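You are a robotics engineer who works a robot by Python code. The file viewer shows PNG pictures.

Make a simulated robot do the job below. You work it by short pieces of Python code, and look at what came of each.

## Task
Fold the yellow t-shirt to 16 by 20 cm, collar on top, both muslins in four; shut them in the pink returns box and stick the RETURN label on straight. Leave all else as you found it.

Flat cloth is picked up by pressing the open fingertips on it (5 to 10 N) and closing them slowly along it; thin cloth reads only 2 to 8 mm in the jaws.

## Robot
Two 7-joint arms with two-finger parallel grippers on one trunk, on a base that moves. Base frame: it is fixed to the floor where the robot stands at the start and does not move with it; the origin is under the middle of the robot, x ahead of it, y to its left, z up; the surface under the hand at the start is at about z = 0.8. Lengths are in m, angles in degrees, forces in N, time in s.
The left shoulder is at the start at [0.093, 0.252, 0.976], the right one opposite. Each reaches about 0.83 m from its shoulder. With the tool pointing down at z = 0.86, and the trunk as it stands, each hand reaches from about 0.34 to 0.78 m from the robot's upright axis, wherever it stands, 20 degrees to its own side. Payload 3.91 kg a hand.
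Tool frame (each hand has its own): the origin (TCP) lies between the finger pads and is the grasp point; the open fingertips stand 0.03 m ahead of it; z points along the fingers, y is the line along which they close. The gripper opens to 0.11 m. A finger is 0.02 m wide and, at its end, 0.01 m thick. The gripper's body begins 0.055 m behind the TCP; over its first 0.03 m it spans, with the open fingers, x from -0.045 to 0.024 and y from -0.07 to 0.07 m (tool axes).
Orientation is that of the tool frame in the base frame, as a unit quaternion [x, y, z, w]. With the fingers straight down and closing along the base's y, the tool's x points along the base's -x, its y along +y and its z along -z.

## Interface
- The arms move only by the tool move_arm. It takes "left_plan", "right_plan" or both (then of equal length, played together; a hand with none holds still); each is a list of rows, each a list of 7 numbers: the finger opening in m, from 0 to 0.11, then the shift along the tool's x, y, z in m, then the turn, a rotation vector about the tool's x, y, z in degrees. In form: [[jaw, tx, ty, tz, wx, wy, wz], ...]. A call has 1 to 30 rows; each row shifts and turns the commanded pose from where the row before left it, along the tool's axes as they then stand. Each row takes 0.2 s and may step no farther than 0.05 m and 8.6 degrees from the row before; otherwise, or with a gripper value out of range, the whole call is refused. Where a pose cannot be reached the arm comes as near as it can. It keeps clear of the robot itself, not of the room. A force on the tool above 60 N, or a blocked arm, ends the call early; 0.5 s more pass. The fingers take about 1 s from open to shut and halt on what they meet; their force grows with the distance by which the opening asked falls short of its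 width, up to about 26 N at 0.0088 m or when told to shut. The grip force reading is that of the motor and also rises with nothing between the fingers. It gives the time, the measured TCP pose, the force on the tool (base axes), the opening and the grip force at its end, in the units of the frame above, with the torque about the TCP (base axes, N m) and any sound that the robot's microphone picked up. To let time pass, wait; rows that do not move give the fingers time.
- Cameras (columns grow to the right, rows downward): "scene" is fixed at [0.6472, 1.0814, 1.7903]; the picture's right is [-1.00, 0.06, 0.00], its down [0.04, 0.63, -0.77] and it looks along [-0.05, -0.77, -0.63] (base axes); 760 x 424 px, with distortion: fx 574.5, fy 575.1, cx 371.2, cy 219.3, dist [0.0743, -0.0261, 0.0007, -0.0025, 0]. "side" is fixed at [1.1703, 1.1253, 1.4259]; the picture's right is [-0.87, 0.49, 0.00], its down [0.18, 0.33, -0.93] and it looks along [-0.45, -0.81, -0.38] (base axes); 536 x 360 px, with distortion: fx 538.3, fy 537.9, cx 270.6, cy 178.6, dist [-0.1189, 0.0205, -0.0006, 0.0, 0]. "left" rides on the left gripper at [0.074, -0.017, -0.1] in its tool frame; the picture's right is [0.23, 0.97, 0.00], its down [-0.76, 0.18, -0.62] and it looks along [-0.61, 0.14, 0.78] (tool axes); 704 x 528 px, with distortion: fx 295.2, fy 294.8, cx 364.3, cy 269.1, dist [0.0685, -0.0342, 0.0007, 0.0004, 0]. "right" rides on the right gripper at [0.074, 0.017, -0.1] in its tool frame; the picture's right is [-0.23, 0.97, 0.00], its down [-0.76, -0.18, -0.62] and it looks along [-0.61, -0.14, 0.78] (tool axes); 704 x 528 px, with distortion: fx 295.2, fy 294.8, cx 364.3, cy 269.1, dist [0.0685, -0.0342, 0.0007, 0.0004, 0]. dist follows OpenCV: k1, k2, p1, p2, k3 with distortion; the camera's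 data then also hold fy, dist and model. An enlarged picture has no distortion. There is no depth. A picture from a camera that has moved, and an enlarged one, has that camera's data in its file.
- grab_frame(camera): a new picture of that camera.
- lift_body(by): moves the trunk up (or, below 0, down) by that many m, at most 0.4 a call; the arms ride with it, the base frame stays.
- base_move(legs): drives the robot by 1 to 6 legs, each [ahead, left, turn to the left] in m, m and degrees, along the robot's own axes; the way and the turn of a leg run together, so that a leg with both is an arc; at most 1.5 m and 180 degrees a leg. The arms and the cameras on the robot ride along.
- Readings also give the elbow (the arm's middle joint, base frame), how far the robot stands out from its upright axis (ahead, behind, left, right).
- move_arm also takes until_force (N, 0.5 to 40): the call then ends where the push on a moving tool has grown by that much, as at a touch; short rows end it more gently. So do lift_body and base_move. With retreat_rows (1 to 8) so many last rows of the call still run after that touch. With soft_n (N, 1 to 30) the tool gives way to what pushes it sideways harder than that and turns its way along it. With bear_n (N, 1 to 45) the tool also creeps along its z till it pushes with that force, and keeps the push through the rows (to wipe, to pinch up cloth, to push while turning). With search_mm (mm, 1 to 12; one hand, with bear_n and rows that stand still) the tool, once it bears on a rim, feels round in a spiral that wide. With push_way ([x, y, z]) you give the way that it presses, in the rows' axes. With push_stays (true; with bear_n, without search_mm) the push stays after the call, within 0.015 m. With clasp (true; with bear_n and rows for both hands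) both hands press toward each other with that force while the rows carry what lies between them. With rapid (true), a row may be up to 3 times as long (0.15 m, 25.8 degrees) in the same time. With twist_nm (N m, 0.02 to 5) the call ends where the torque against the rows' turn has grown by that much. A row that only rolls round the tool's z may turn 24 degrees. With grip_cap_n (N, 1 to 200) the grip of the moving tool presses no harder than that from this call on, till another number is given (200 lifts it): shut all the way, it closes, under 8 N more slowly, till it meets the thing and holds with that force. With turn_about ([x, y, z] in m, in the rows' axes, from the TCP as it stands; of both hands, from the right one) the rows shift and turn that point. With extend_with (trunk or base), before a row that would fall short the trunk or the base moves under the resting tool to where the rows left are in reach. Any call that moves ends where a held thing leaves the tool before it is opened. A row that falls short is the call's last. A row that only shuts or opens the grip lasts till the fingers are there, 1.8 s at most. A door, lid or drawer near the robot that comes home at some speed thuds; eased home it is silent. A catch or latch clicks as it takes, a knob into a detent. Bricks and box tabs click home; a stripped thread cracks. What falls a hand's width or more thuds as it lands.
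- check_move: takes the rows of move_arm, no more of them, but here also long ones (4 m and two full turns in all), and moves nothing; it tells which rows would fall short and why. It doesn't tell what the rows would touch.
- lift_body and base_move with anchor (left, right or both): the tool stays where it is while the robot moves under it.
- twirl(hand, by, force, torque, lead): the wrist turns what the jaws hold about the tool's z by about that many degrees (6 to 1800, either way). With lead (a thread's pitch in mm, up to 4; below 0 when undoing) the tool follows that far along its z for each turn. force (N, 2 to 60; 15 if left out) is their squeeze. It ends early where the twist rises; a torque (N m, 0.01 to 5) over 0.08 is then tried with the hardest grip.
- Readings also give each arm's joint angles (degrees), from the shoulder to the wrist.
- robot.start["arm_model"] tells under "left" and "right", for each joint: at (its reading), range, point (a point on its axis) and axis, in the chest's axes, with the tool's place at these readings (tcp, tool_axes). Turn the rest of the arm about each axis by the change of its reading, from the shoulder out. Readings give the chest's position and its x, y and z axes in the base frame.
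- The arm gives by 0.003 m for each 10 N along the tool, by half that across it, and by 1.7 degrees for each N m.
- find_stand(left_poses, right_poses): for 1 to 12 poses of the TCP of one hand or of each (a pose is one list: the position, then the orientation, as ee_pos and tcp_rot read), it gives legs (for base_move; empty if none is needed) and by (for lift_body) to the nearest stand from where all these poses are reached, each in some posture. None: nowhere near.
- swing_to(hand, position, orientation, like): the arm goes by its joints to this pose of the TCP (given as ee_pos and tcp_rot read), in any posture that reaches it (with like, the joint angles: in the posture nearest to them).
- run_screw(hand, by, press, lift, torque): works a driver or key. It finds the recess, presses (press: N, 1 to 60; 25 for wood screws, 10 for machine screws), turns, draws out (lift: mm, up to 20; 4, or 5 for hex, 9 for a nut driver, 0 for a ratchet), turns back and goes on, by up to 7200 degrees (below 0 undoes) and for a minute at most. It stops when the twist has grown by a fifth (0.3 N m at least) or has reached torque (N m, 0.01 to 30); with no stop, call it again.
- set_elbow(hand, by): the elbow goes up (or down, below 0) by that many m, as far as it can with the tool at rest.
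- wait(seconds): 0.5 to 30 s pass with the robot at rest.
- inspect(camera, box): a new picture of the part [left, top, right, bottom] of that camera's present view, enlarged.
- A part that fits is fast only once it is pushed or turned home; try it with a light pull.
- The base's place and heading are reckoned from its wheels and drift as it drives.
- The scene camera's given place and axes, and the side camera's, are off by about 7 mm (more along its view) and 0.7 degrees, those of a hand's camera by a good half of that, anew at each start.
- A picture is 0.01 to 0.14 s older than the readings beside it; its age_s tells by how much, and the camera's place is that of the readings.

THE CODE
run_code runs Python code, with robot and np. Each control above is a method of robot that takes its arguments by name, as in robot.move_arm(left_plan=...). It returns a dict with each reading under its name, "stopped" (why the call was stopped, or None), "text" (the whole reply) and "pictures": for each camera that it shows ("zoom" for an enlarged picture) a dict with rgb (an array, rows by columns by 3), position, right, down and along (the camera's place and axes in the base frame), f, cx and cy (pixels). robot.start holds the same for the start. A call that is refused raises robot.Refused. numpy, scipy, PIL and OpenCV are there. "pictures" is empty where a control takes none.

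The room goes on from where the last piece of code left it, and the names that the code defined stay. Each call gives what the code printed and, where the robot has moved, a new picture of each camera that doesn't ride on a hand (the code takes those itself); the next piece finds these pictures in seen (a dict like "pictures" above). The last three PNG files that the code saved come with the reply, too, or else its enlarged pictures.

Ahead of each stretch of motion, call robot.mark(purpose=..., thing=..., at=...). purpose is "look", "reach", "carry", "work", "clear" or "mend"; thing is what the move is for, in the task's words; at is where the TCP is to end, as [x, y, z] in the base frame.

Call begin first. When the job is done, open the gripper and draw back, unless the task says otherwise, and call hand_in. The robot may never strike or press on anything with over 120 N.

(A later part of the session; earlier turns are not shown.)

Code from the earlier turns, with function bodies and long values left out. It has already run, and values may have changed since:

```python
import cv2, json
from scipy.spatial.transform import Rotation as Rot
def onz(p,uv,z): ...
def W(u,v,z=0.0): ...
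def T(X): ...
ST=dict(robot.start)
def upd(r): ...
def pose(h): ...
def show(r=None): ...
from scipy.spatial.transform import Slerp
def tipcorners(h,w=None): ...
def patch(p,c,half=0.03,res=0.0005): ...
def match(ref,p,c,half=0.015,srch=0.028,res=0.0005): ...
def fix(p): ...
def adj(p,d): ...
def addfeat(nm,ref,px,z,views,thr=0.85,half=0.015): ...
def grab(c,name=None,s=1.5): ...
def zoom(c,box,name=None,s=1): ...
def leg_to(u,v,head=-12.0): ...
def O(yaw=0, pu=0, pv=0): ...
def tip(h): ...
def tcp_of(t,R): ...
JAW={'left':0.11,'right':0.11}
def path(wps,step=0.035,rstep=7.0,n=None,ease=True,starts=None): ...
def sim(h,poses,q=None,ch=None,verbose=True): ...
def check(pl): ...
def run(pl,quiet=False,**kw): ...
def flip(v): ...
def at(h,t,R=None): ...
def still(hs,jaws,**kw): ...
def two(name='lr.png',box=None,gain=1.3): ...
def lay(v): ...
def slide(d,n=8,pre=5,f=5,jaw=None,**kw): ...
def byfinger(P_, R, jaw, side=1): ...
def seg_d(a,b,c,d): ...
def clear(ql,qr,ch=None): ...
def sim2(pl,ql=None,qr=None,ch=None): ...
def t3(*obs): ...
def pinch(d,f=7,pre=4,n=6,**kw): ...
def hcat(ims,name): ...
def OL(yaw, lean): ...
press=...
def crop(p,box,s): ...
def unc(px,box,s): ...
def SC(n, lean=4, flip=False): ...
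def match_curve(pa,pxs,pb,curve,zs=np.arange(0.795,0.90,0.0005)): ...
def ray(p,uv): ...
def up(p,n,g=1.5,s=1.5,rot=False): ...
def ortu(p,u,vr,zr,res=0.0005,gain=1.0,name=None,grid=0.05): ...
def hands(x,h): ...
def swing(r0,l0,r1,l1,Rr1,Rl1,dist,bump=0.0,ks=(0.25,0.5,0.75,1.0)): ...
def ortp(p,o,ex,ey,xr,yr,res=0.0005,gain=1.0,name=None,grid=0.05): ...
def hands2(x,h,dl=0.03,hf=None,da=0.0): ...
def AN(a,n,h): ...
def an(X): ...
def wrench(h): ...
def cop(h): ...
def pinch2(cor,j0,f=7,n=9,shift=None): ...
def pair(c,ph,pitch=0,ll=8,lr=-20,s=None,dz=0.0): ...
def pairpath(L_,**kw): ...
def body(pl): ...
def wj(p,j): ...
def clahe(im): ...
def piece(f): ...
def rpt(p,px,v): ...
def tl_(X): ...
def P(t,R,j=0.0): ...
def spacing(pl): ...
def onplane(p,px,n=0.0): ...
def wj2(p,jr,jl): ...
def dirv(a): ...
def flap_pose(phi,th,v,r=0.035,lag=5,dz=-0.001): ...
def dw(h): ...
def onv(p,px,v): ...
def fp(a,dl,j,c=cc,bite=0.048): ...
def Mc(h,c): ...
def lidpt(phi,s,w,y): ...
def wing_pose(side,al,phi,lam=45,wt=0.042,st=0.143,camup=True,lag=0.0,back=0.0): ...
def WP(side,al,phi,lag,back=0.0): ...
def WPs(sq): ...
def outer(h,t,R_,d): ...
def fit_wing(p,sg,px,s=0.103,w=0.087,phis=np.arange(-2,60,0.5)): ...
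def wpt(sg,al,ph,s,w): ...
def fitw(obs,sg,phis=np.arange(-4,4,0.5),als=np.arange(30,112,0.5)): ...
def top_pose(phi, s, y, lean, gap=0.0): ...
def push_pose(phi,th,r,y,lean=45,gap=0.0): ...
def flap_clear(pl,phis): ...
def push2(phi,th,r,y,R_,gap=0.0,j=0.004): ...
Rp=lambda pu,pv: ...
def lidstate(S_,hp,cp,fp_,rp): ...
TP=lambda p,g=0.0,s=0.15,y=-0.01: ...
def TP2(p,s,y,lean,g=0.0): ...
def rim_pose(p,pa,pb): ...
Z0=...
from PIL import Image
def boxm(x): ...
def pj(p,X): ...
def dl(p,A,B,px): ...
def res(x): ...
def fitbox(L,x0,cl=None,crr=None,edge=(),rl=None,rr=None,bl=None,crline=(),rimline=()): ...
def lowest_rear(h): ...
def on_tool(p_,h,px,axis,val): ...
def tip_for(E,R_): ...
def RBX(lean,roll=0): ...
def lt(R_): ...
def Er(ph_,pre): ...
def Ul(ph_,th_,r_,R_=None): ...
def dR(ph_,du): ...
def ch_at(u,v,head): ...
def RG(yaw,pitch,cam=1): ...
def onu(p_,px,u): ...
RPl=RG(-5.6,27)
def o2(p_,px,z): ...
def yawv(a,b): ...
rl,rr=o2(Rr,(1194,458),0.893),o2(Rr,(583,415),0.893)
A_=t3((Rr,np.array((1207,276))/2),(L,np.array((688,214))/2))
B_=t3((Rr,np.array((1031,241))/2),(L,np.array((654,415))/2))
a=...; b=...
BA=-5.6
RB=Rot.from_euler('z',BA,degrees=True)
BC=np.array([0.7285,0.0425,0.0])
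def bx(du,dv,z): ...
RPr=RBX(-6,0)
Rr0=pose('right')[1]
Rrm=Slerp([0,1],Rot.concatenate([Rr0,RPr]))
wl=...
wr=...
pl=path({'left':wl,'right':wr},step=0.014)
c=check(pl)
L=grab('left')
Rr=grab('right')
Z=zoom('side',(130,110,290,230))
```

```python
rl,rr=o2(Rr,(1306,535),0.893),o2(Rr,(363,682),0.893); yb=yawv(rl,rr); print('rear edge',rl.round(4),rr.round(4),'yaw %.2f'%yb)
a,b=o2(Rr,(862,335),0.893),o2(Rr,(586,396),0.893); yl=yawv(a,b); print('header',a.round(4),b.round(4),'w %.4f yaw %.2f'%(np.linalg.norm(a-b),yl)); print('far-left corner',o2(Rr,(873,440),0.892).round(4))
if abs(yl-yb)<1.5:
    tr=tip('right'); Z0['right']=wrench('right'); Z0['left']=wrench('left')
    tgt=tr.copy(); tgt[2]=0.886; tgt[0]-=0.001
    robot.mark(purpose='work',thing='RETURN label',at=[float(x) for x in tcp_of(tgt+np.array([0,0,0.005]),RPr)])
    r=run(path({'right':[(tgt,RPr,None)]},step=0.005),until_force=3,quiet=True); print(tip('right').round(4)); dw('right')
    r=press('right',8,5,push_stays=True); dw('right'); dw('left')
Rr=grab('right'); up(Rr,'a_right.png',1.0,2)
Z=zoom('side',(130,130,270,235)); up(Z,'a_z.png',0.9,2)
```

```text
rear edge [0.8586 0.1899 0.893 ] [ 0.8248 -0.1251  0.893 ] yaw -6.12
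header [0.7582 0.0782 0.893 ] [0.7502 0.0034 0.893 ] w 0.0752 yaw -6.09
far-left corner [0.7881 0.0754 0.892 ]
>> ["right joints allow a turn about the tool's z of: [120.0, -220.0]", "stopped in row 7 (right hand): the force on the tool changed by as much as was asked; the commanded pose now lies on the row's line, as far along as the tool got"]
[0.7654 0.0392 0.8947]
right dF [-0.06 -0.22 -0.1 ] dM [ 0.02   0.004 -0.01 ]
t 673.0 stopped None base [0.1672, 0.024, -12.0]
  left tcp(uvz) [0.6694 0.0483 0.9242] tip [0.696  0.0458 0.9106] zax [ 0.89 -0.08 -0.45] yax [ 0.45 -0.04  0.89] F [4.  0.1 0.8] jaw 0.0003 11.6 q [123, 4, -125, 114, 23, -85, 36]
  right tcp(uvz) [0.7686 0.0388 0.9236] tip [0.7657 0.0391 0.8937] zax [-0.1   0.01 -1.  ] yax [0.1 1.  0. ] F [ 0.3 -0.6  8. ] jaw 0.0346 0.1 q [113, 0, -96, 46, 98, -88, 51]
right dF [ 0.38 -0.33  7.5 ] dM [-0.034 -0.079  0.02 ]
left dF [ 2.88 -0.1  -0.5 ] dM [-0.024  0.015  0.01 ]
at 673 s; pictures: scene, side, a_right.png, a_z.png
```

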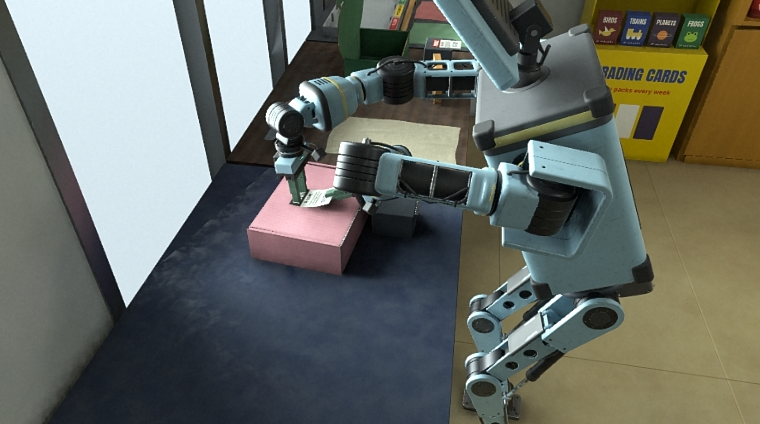

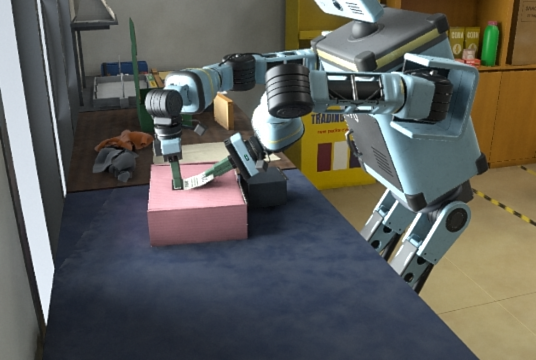

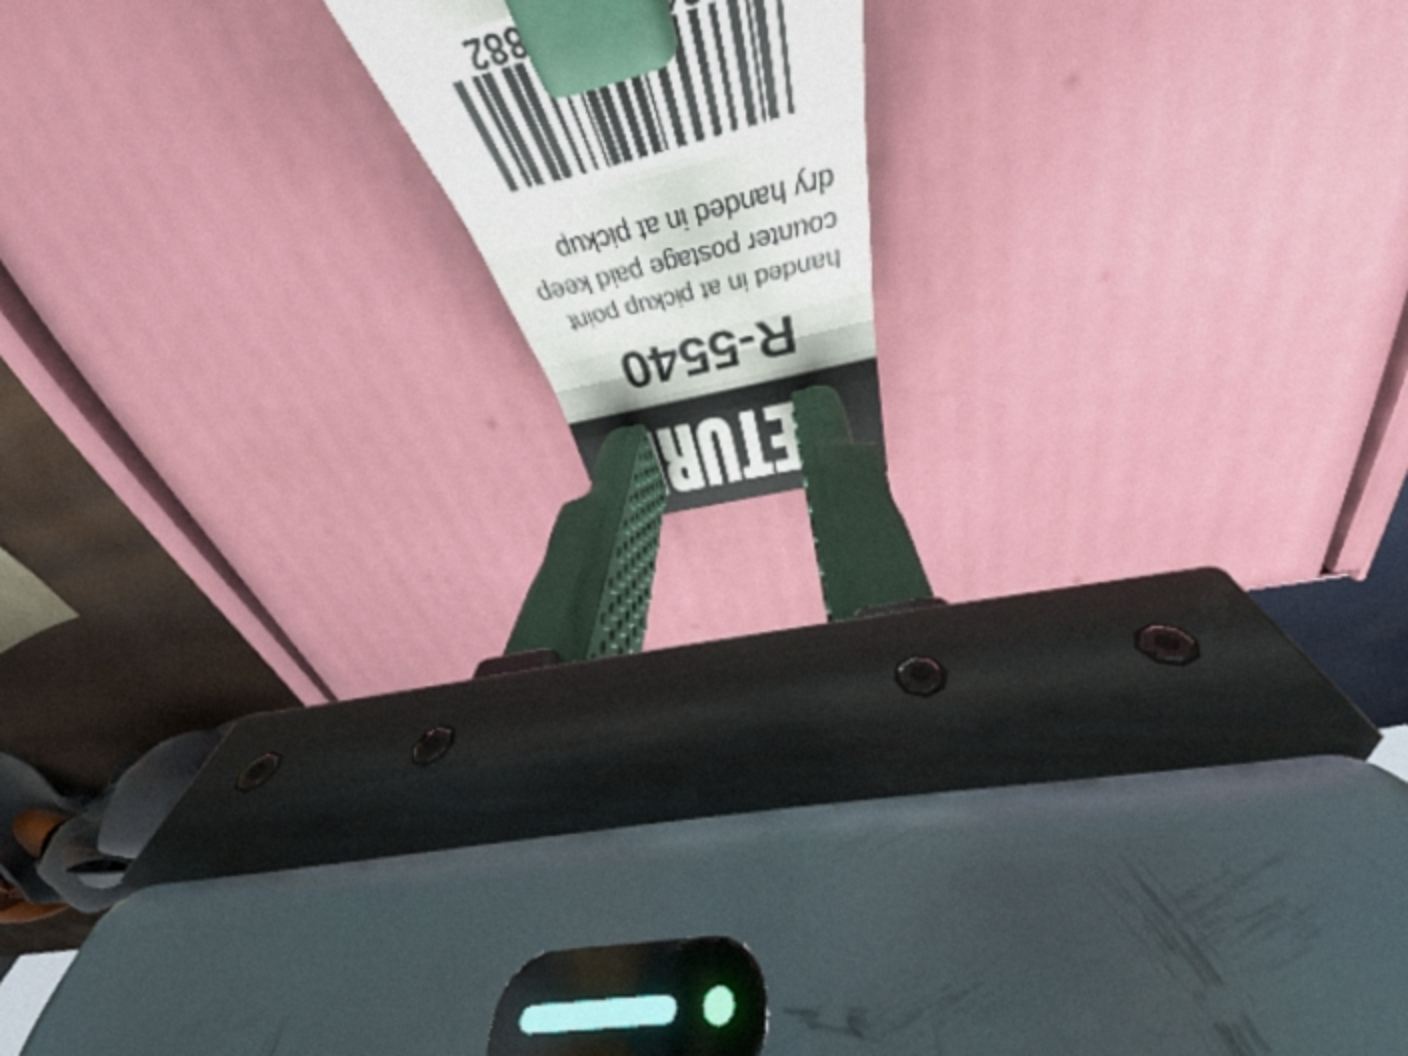

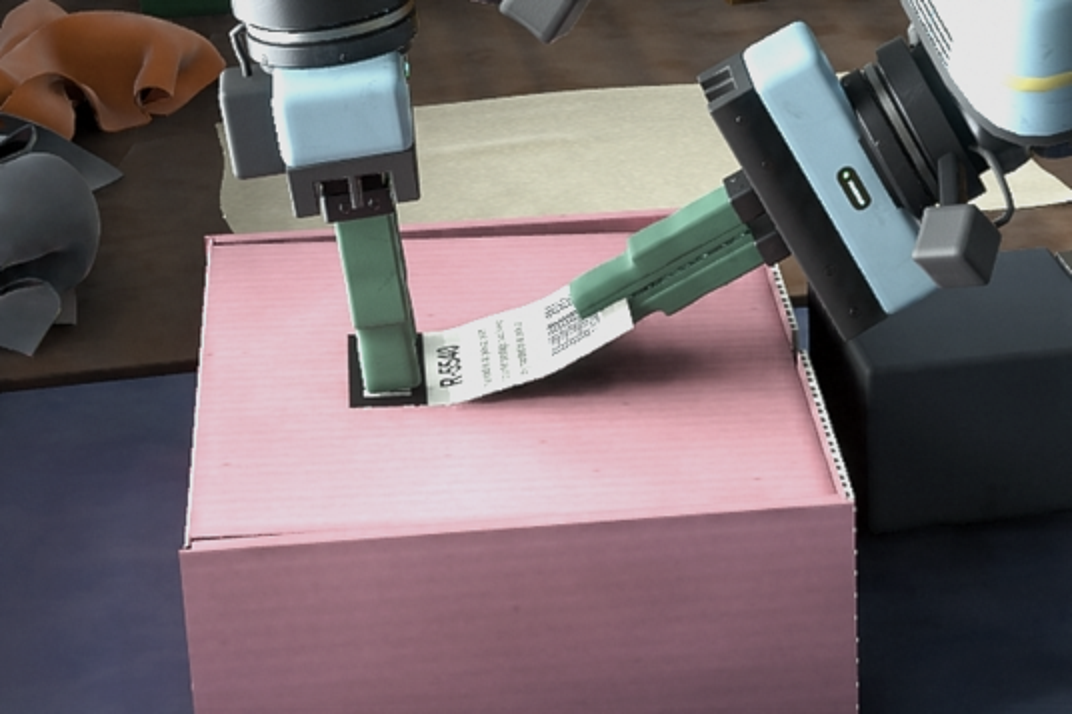

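```python
tl=tip('left'); zax=T(pose('left')[1].apply([0,0,1]))
robot.mark(purpose='clear',thing='RETURN label',at=[float(x) for x in tcp_of(np.array([0.60,0.20,1.0]),RPl)])
r=upd(robot.move_arm(left_plan=[[0.014,0,0,0,0,0,0]])); JAW['left']=0.014; dw('left')
pl=path({'left':[(tl-0.022*zax,None,0.014),(tl-0.05*zax+np.array([0,0.003,0.004]),None,0.02)]},step=0.012)
r=run(pl); dw('left')
Rr=grab('right'); up(Rr,'a_right.png',1.0,2)
Z=zoom('side',(130,130,270,235)); up(Z,'a_z.png',0.9,2)
```

```text
left dF [ 0.24 -0.15  0.3 ] dM [ 0.004  0.031 -0.03 ]
>> ['right_still pressing with: 8', "left joints allow a turn about the tool's z of: [60.0, -230.0]"]
t 675.9 stopped None base [0.1672, 0.024, -12.0]
  left tcp(uvz) [0.624  0.0559 0.9508] tip [0.6506 0.0533 0.9372] zax [ 0.89 -0.09 -0.45] yax [ 0.45 -0.04  0.89] F [1.6 0.1 1.6] jaw 0.019 0.1 q [126, 5, -122, 123, 26, -93, 38]
  right tcp(uvz) [0.7685 0.0387 0.9232] tip [0.7655 0.0391 0.8934] zax [-0.1   0.01 -0.99] yax [0.1 1.  0. ] F [-0.6 -0.9  8.6] jaw 0.0346 0.1 q [113, 0, -96, 45, 98, -88, 50]
left dF [ 0.53 -0.09  0.3 ] dM [-0.003  0.061 -0.04 ]
at 676 s; pictures: scene, side, a_right.png, a_z.png
```

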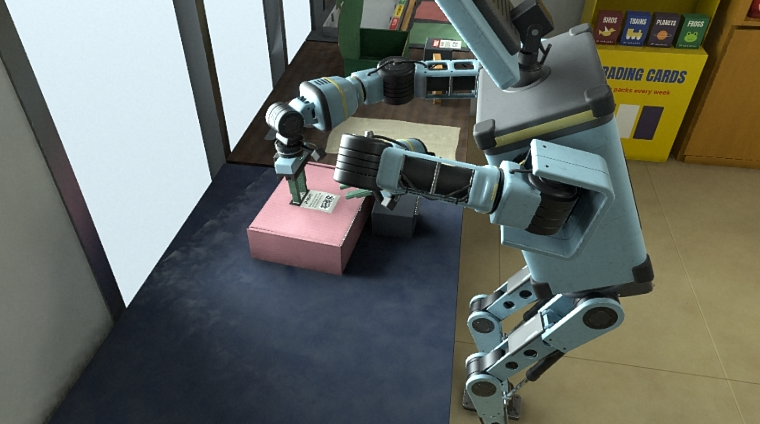

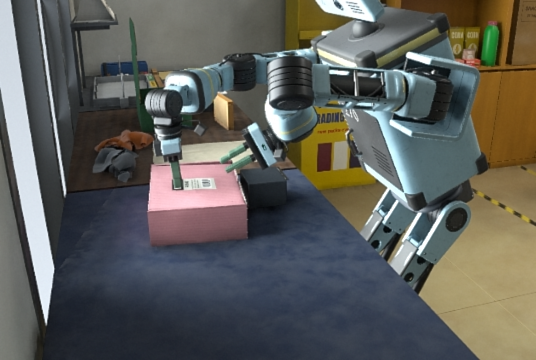

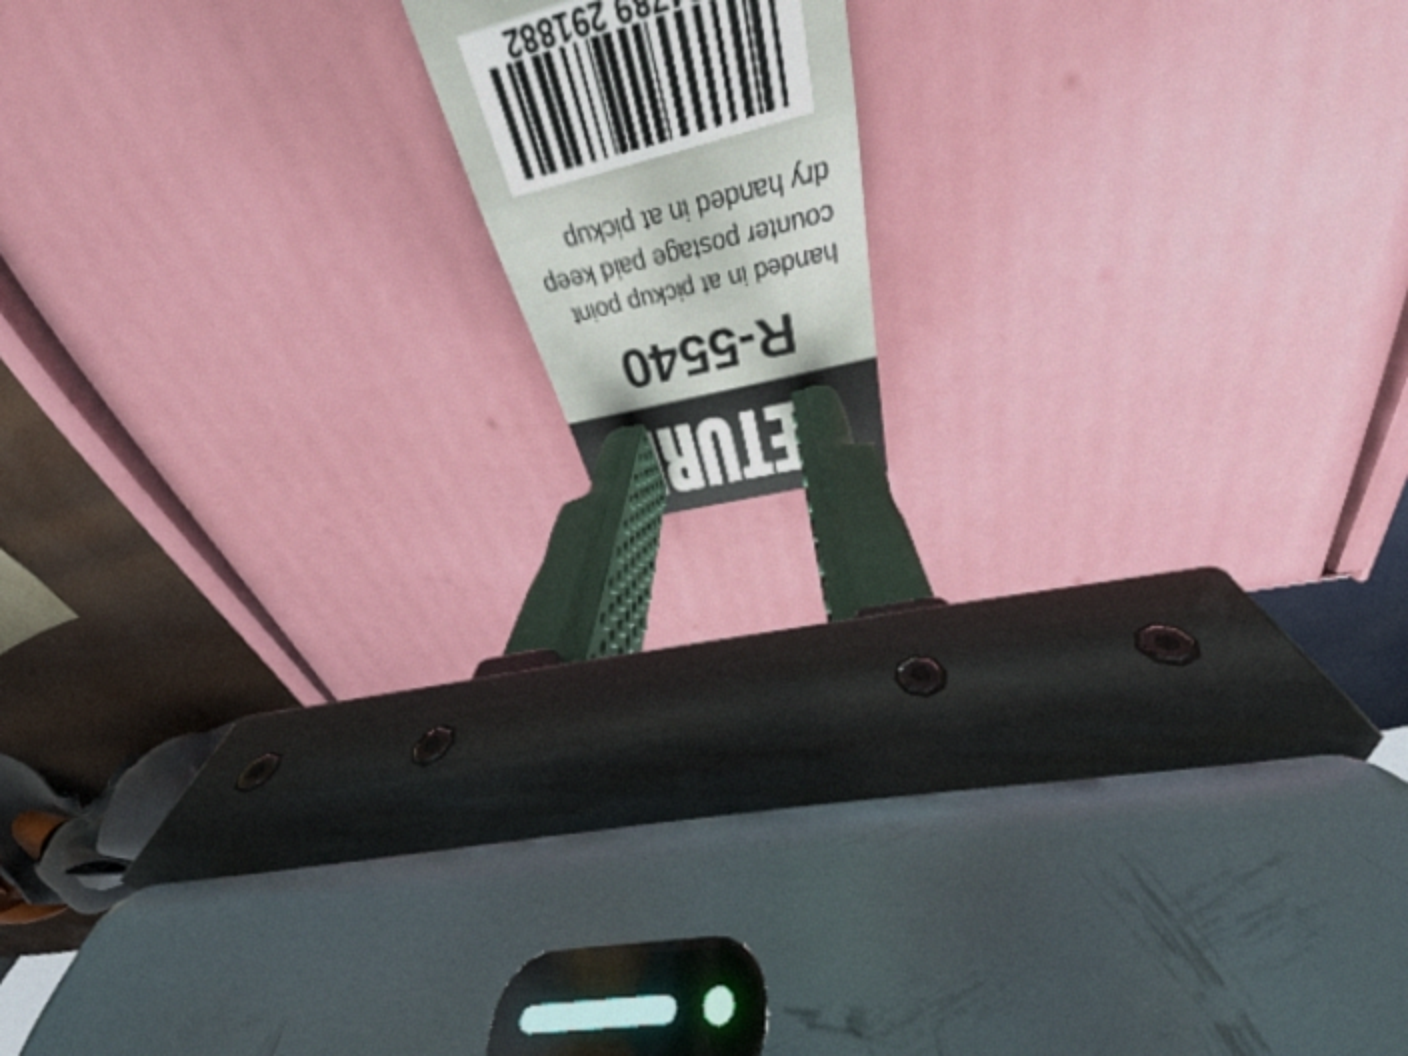

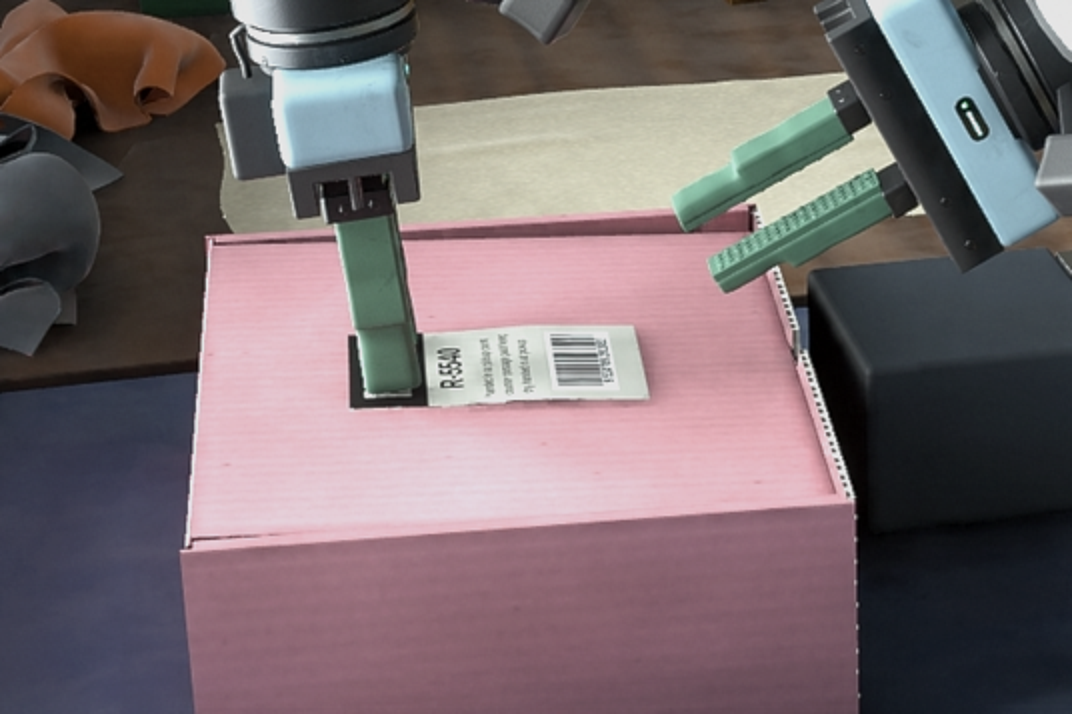

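```python
pl=path({'left':[((0.635,0.10,0.97),None,0.04),((0.62,0.25,1.01),RG(-12,35),0.08)]},step=0.04); sim('left',pl['left']); c=check(pl)
robot.mark(purpose='clear',thing='RETURN label',at=[float(x) for x in pl['left'][-1][0]])
if 'every row' in c['text']: r=run(pl,quiet=True)
def wipe(h,d,n,f,j=None):
    R_=pose(h)[1]; s=R_.inv().apply(W(*d))/n; js=np.linspace(JAW[h],JAW[h] if j is None else j,n+1)[1:]
    r=upd(robot.move_arm(**{h+'_plan':[[float(jj),*map(float,s),0,0,0] for jj in js]},bear_n=f,push_way=[float(x) for x in R_.inv().apply([0,0,-1])],push_stays=True)); JAW[h]=float(js[-1]); show(); return r
Z0s=zoom('side',(130,130,270,235))
robot.mark(purpose='work',thing='RETURN label',at=[float(x) for x in tcp_of(bx(-0.052,0,0.888),RPr)])
r=wipe('right',RB.apply([-0.02,0,-0.0008]),4,7)
Z=zoom('side',(130,130,270,235)); up(Z,'a_z.png',0.9,2)
```

```text
left maxerr 0.0505 at 6 min margin 0 at 4 qmin [ 114.   10. -118.  127.   22.  -98.   -7.] qmax [123.  63. -94. 144.  31. -77.  33.] elbow zmin 1.15
left hand would fall short: row 5, 6, 7 (row 5: joint 4 at its end (1 is at the shoulder); short by 0.038 m and 2.0 degrees; the last pose is in reach with the trunk moved by 0.05 m; with extend_with the robot looks for a place from which the rows are in reach)
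t 677.1 stopped None base [0.1672, 0.024, -12.0]
  left tcp(uvz) [0.6253 0.0561 0.9508] tip [0.6519 0.0536 0.9372] zax [ 0.89 -0.08 -0.45] yax [ 0.45 -0.04  0.89] F [ 1.6 -0.3  1.5] jaw 0.019 0.1 q [126, 5, -122, 123, 26, -93, 38]
  right tcp(uvz) [0.7497 0.0406 0.9231] tip [0.7469 0.0409 0.8932] zax [-0.09  0.01 -1.  ] yax [0.1 1.  0. ] F [3.3 0.1 8.3] jaw 0.0346 0.1 q [113, 3, -96, 54, 97, -87, 56]
at 677 s; pictures: scene, side, a_z.png
```

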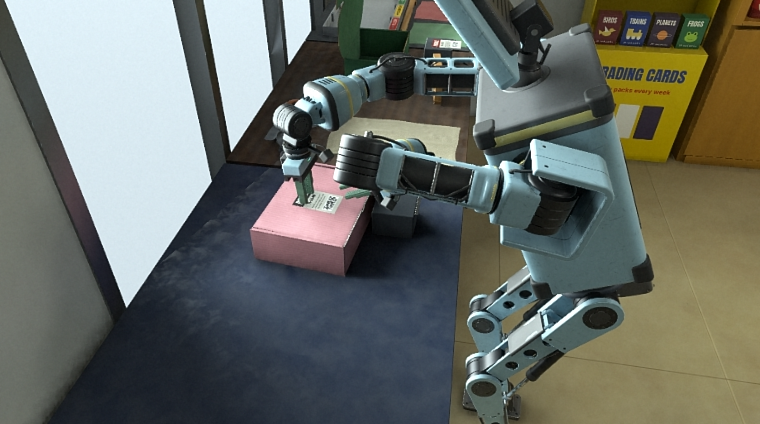

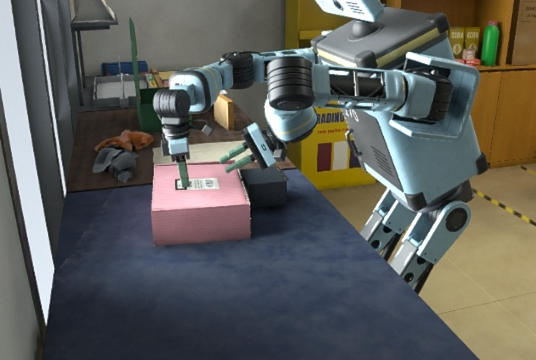

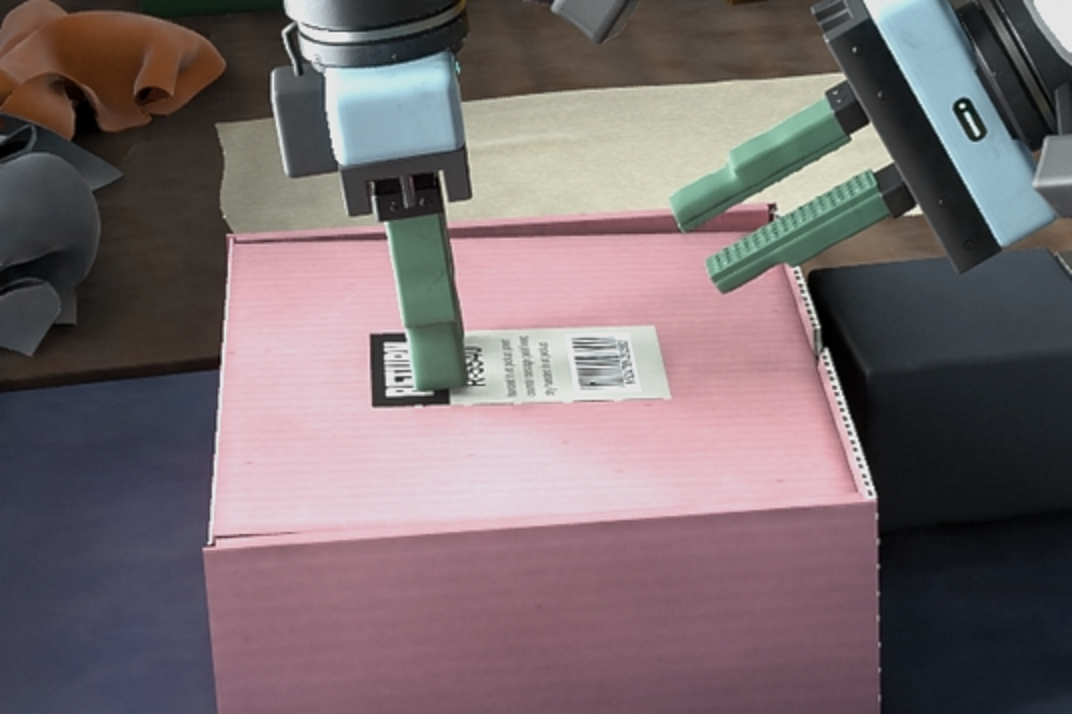

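```python
pl=path({'left':[((0.65,0.11,0.97),RG(-8,36),0.04),((0.665,0.26,1.01),RG(-12,58),0.08)]},step=0.04); sim('left',pl['left']); c=check(pl)
robot.mark(purpose='clear',thing='RETURN label',at=[float(x) for x in pl['left'][-1][0]])
assert 'every row' in c['text']
r=run(pl,quiet=True)
Rr=grab('right'); up(Rr,'a_right.png',1.0,2)
show()
```

```text
left maxerr 0.0000 at 1 min margin 10 at 3 qmin [ 119.   11. -117.  126.   25.  -93.  -27.] qmax [123.  55. -87. 134.  68. -78.  31.] elbow zmin 1.17
every row is in reach
>> ['right_still pressing with: 7', "left joints allow a turn about the tool's z of: [160.0, -200.0]"]
t 679.5 stopped None base [0.1672, 0.024, -12.0]
  left tcp(uvz) [0.649  0.2628 1.0356] tip [0.6645 0.2594 1.0101] zax [ 0.52 -0.11 -0.85] yax [ 0.83 -0.18  0.53] F [0.7 0.1 1.1] jaw 0.0803 0.1 q [147, 51, -119, 128, 73, -61, -21]
  right tcp(uvz) [0.7483 0.0406 0.9228] tip [0.7454 0.0409 0.8929] zax [-0.1   0.01 -1.  ] yax [0.1 1.  0. ] F [ 2.4 -0.3  7.1] jaw 0.0346 0.1 q [113, 3, -96, 55, 97, -87, 57]
at 680 s; pictures: scene, side, a_right.png
```

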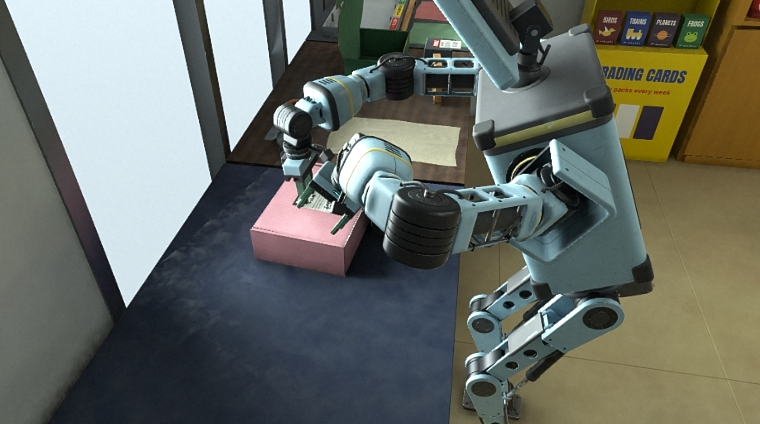

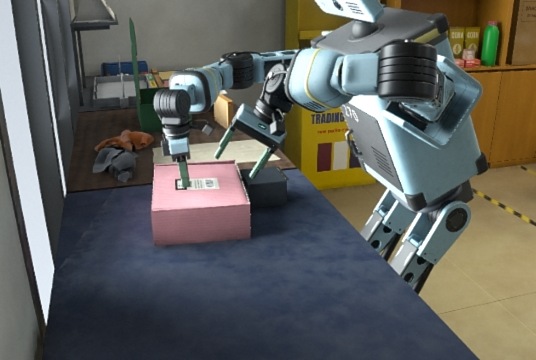

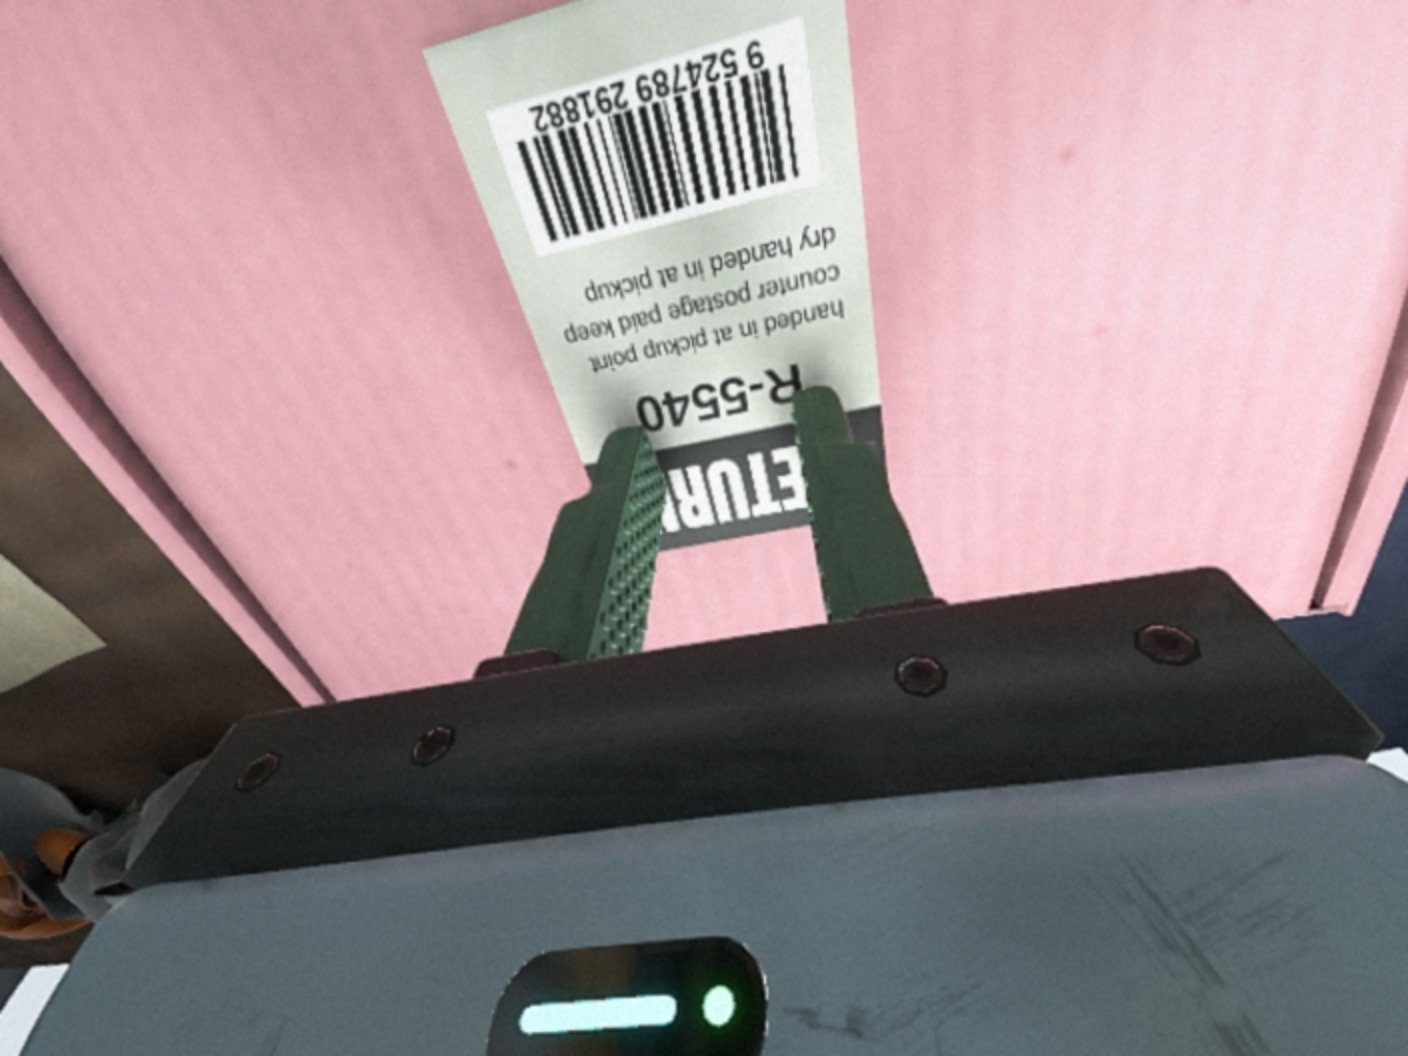

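```python
nr=o2(Rr,(423,50),0.889); hl,hr=o2(Rr,(881,405),0.8925),o2(Rr,(585,465),0.8925); print(nr.round(4),hl.round(4),hr.round(4))
LC=(hl+hr)/2+RB.apply([-0.0275,0,0]); print('label centre',LC.round(4),'near end',RB.inv().apply(nr-LC).round(4))
RV=RBX(2,0)
def lb(du,z): p=LC+RB.apply([du,0,0]); p[2]=z; return p
tr=tip('right')
robot.mark(purpose='work',thing='RETURN label',at=[float(x) for x in tcp_of(lb(0,0.891),RV)])
r=run(path({'right':[(tr+np.array([-0.002,0,0.010]),None,None),(lb(0.006,0.903),RV,0.04),(lb(0.002,0.895),RV,0.04)]},step=0.012),quiet=True); print(tip('right').round(4),T(ST['right_force']).round(1))
r=press('right',8,5,push_stays=True)
tr=tip('right')
robot.mark(purpose='work',thing='RETURN label',at=[float(x) for x in tcp_of(lb(-0.04,0.889),RV)])
r=run(path({'right':[(tr+np.array([-0.003,0,0.010]),None,None),(lb(-0.035,tr[2]+0.010),RV,0.04),(lb(-0.04,tr[2]+0.002),RV,0.04)]},step=0.014),quiet=True); print(tip('right').round(4),T(ST['right_force']).round(1))
r=press('right',8,5,push_stays=True)
Rr=grab('right'); up(Rr,'a_right.png',1.0,2)
Z=zoom('side',(130,130,270,235)); up(Z,'a_z.png',0.9,2)
```

```text
[0.6584 0.0135 0.889 ] [0.7482 0.0789 0.8925] [0.7404 0.0053 0.8925]
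label centre [0.717  0.0448 0.8925] near end [-0.0552 -0.0369 -0.0035]
>> ["right joints allow a turn about the tool's z of: [100.0, -240.0]"]
[0.718  0.0448 0.893 ] [-0.1 -0.2  0.5]
t 682.3 stopped None base [0.1672, 0.024, -12.0]
  left tcp(uvz) [0.6481 0.2625 1.0352] tip [0.6636 0.2591 1.0098] zax [ 0.52 -0.11 -0.85] yax [ 0.83 -0.18  0.53] F [0.8 0.1 0.9] jaw 0.0803 0.0 q [147, 52, -119, 128, 73, -61, -20]
  right tcp(uvz) [0.7172 0.0449 0.9206] tip [0.7183 0.0448 0.8906] zax [ 0.03 -0.   -1.  ] yax [ 0.1  1.  -0. ] F [-1.2 -1.6  8.7] jaw 0.0406 0.1 q [115, 9, -98, 74, 90, -82, 70]
>> ["right joints allow a turn about the tool's z of: [90.0, -250.0]"]
[0.677  0.0492 0.8892] [-0.1 -0.4  0.5]
t 685.1 stopped None base [0.1672, 0.024, -12.0]
  left tcp(uvz) [0.6481 0.2625 1.0353] tip [0.6636 0.2591 1.0099] zax [ 0.52 -0.11 -0.85] yax [ 0.83 -0.18  0.53] F [0.5 0.1 0.5] jaw 0.0803 0.1 q [147, 52, -119, 128, 73, -61, -20]
  right tcp(uvz) [0.676  0.0492 0.9188] tip [0.677  0.0491 0.8888] zax [ 0.03 -0.   -1.  ] yax [ 0.1  1.  -0. ] F [-0.9 -1.8  8.6] jaw 0.0403 0.0 q [114, 12, -97, 85, 88, -82, 78]
at 685 s; pictures: scene, side, a_right.png, a_z.png
```

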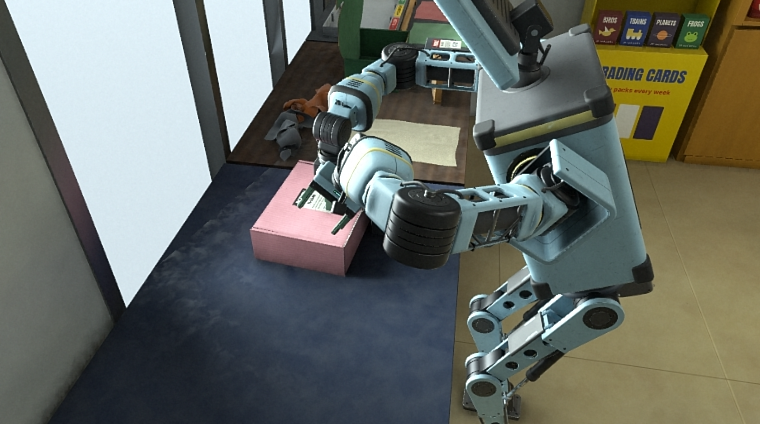

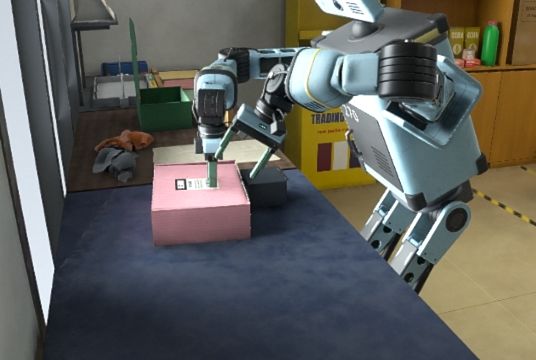

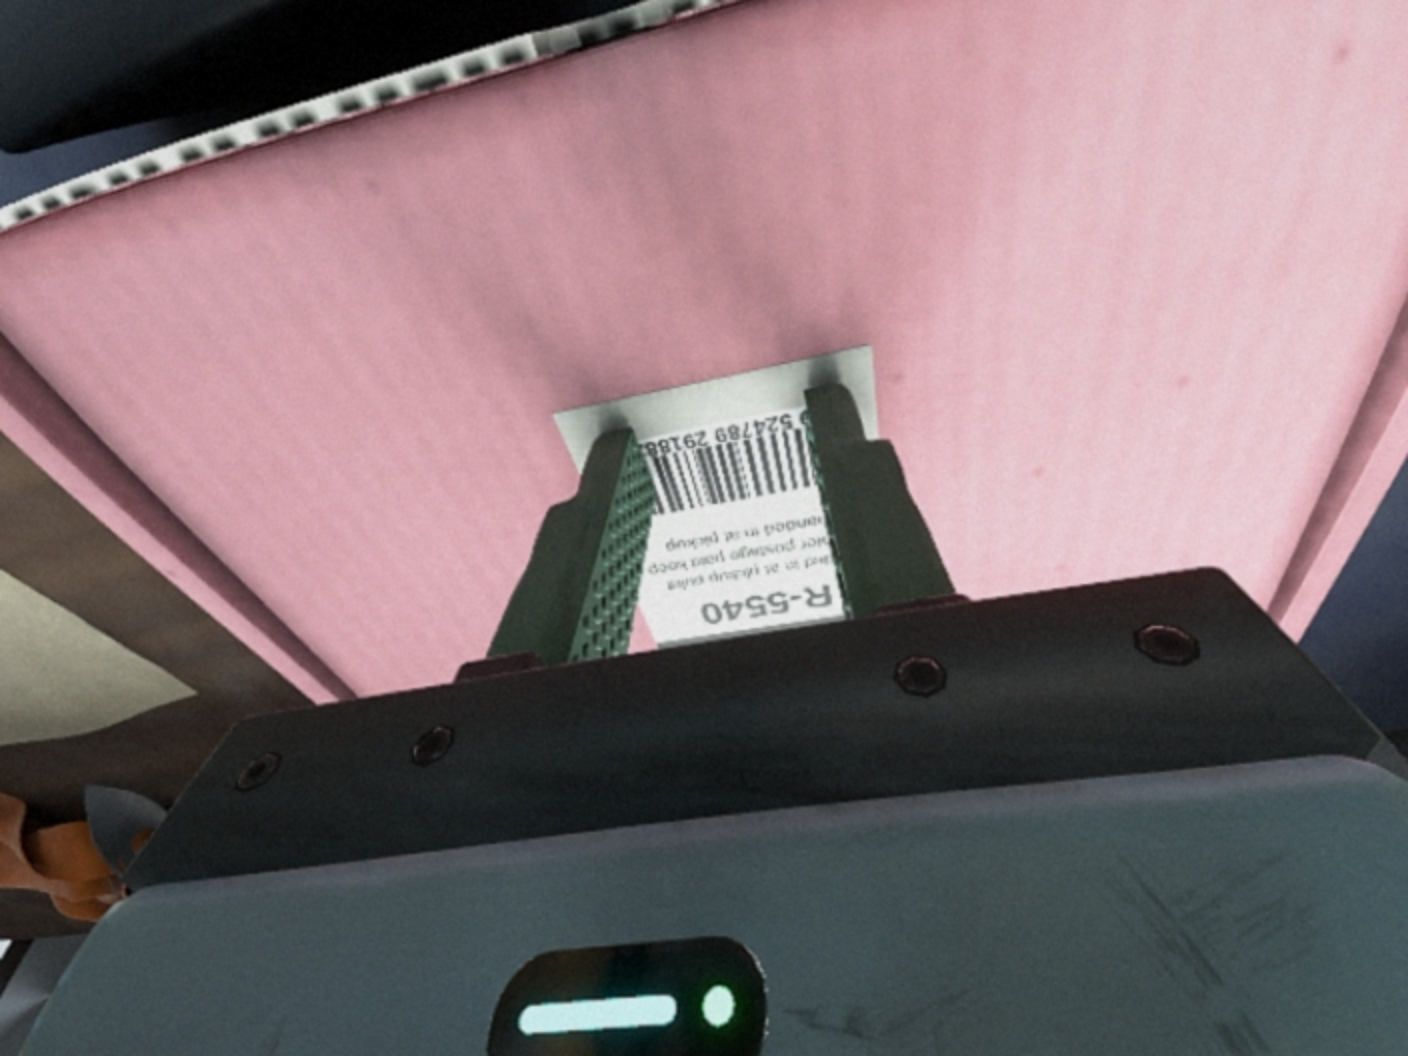

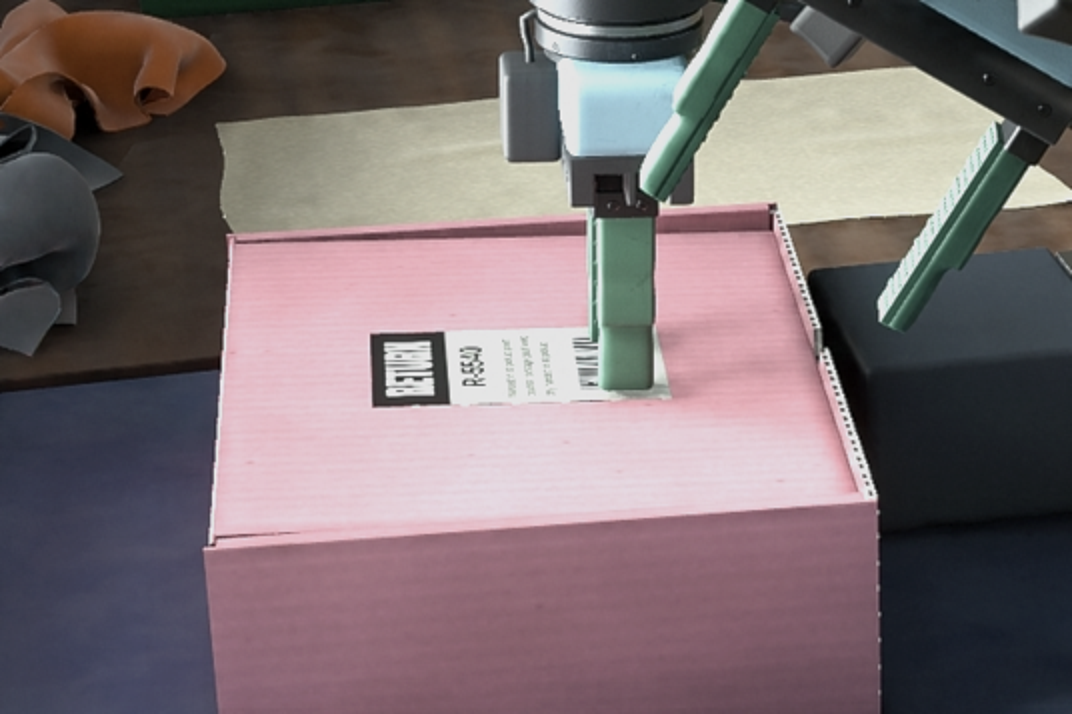

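```python
R_=pose('right')[1]; d=R_.inv().apply(W(*RB.apply([0.083,0,0.0036]))); wts=np.array([0.15,0.4,0.8,1,1,1,1,1,1,0.8,0.4]); wts/=wts.sum()
js=[0.03,0.02]+[0.016]*9
robot.mark(purpose='work',thing='RETURN label',at=[float(x) for x in tcp_of(lb(0.043,0.893),RV)])
r=upd(robot.move_arm(right_plan=[[j,*map(float,d*w_),0,0,0] for j,w_ in zip(js,wts)],bear_n=4.5,push_way=[float(x) for x in R_.inv().apply([0,0,-1])])); JAW['right']=0.016; show()
Rr=grab('right'); up(Rr,'a_right.png',1.0,2)
Z=zoom('side',(130,130,270,235)); up(Z,'a_z.png',0.9,2)
```

```text
t 687.7 stopped None base [0.1672, 0.024, -12.0]
  left tcp(uvz) [0.6482 0.2627 1.0354] tip [0.6638 0.2593 1.01  ] zax [ 0.52 -0.11 -0.85] yax [ 0.83 -0.18  0.53] F [ 0.7 -0.1  0.7] jaw 0.0803 0.0 q [147, 52, -119, 128, 73, -62, -20]
  right tcp(uvz) [0.7588 0.0408 0.9209] tip [0.7595 0.0407 0.8909] zax [ 0.02 -0.   -1.  ] yax [0.09 1.   0.  ] F [-1.9  0.5  3.7] jaw 0.0174 0.1 q [113, 5, -95, 60, 89, -84, 60]
at 688 s; pictures: scene, side, a_right.png, a_z.png
```

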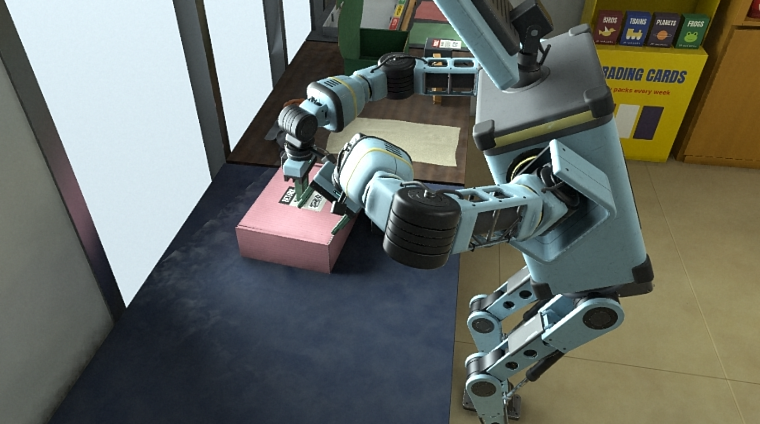

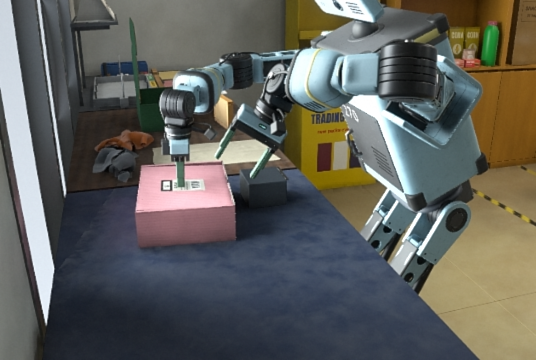

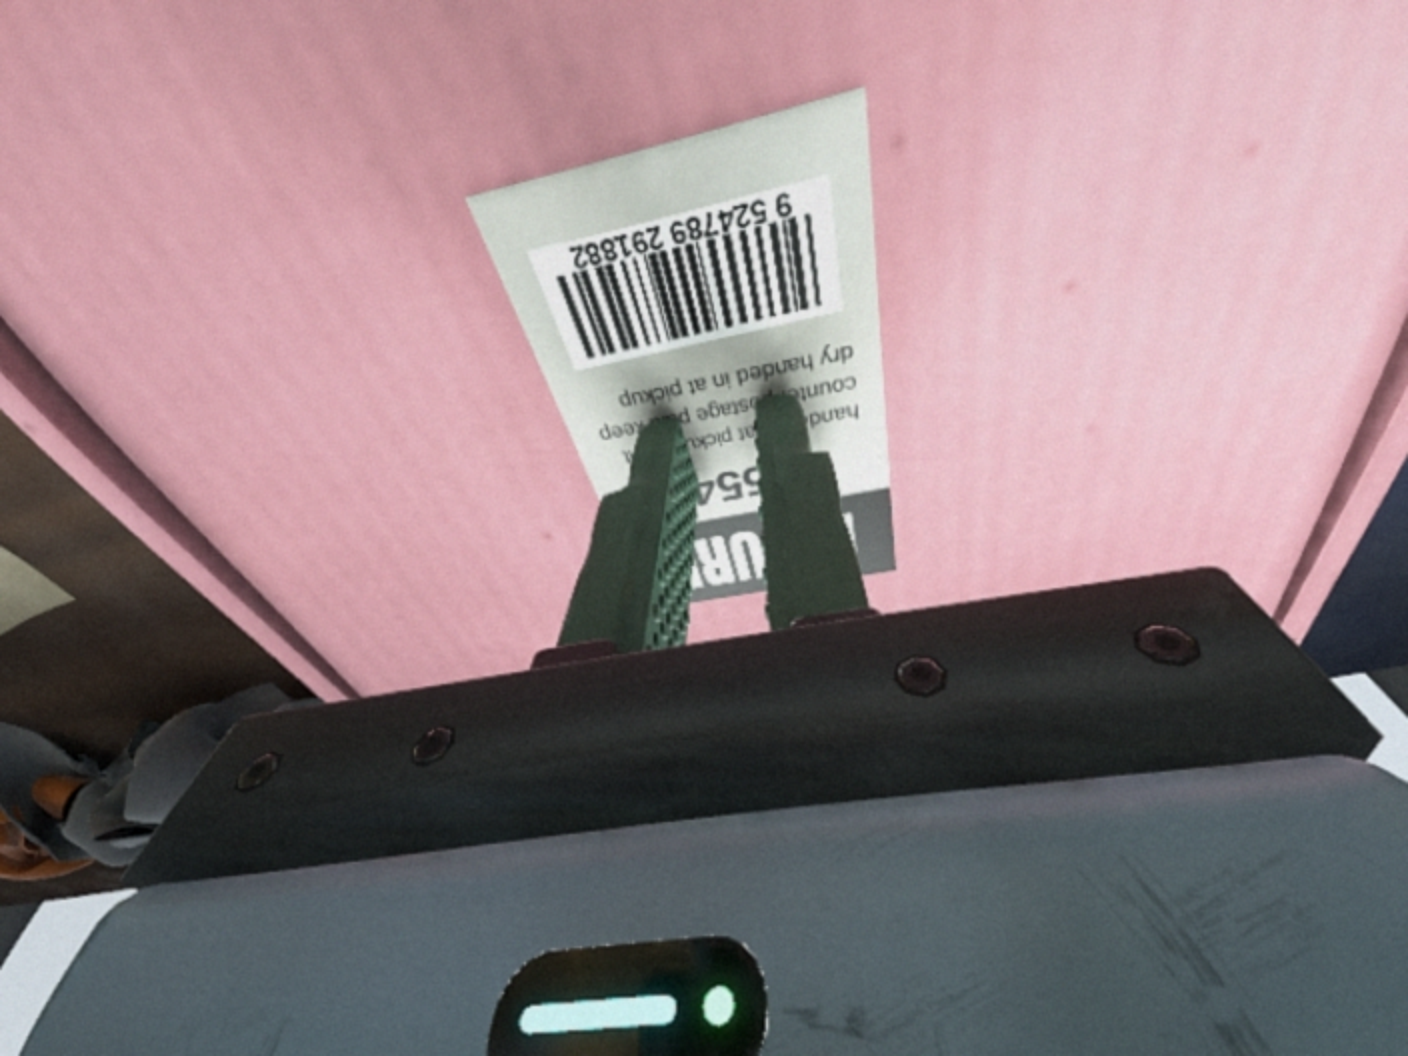

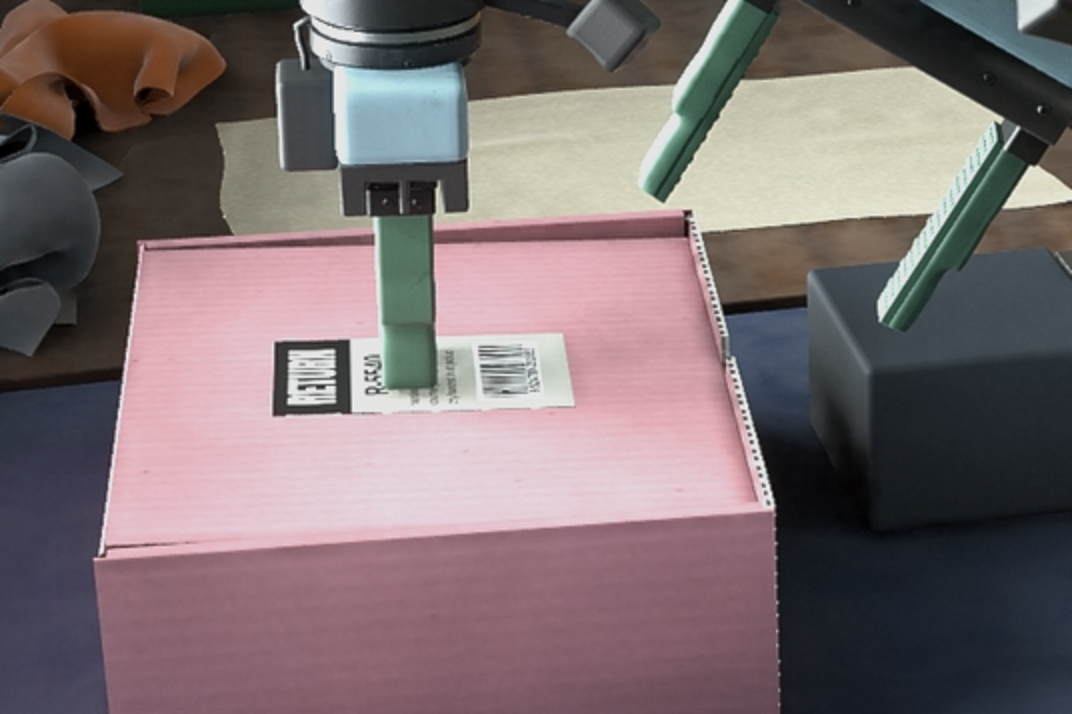

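```python
S0=robot.start['pictures']['scene']; S1=grab('scene')
def crop(p,b,s=4,g=1.3): return cv2.resize(np.clip(p['rgb'][b[1]:b[3],b[0]:b[2]].astype(float)*g,0,255).astype(np.uint8),None,fx=s,fy=s,interpolation=cv2.INTER_CUBIC)
b=(220,190,440,285)
Image.fromarray(np.vstack([crop(S0,b,5),crop(S1,b,5)])).save('a_cmp.png')
D0=robot.start['pictures']['side']; D1=grab('side'); b2=(120,160,300,260)
Image.fromarray(np.vstack([crop(D0,b2,5,1.1),crop(D1,b2,5,1.1)])).save('a_cmp2.png')
```

```text
at 688 s; pictures: a_cmp.png, a_cmp2.png
```

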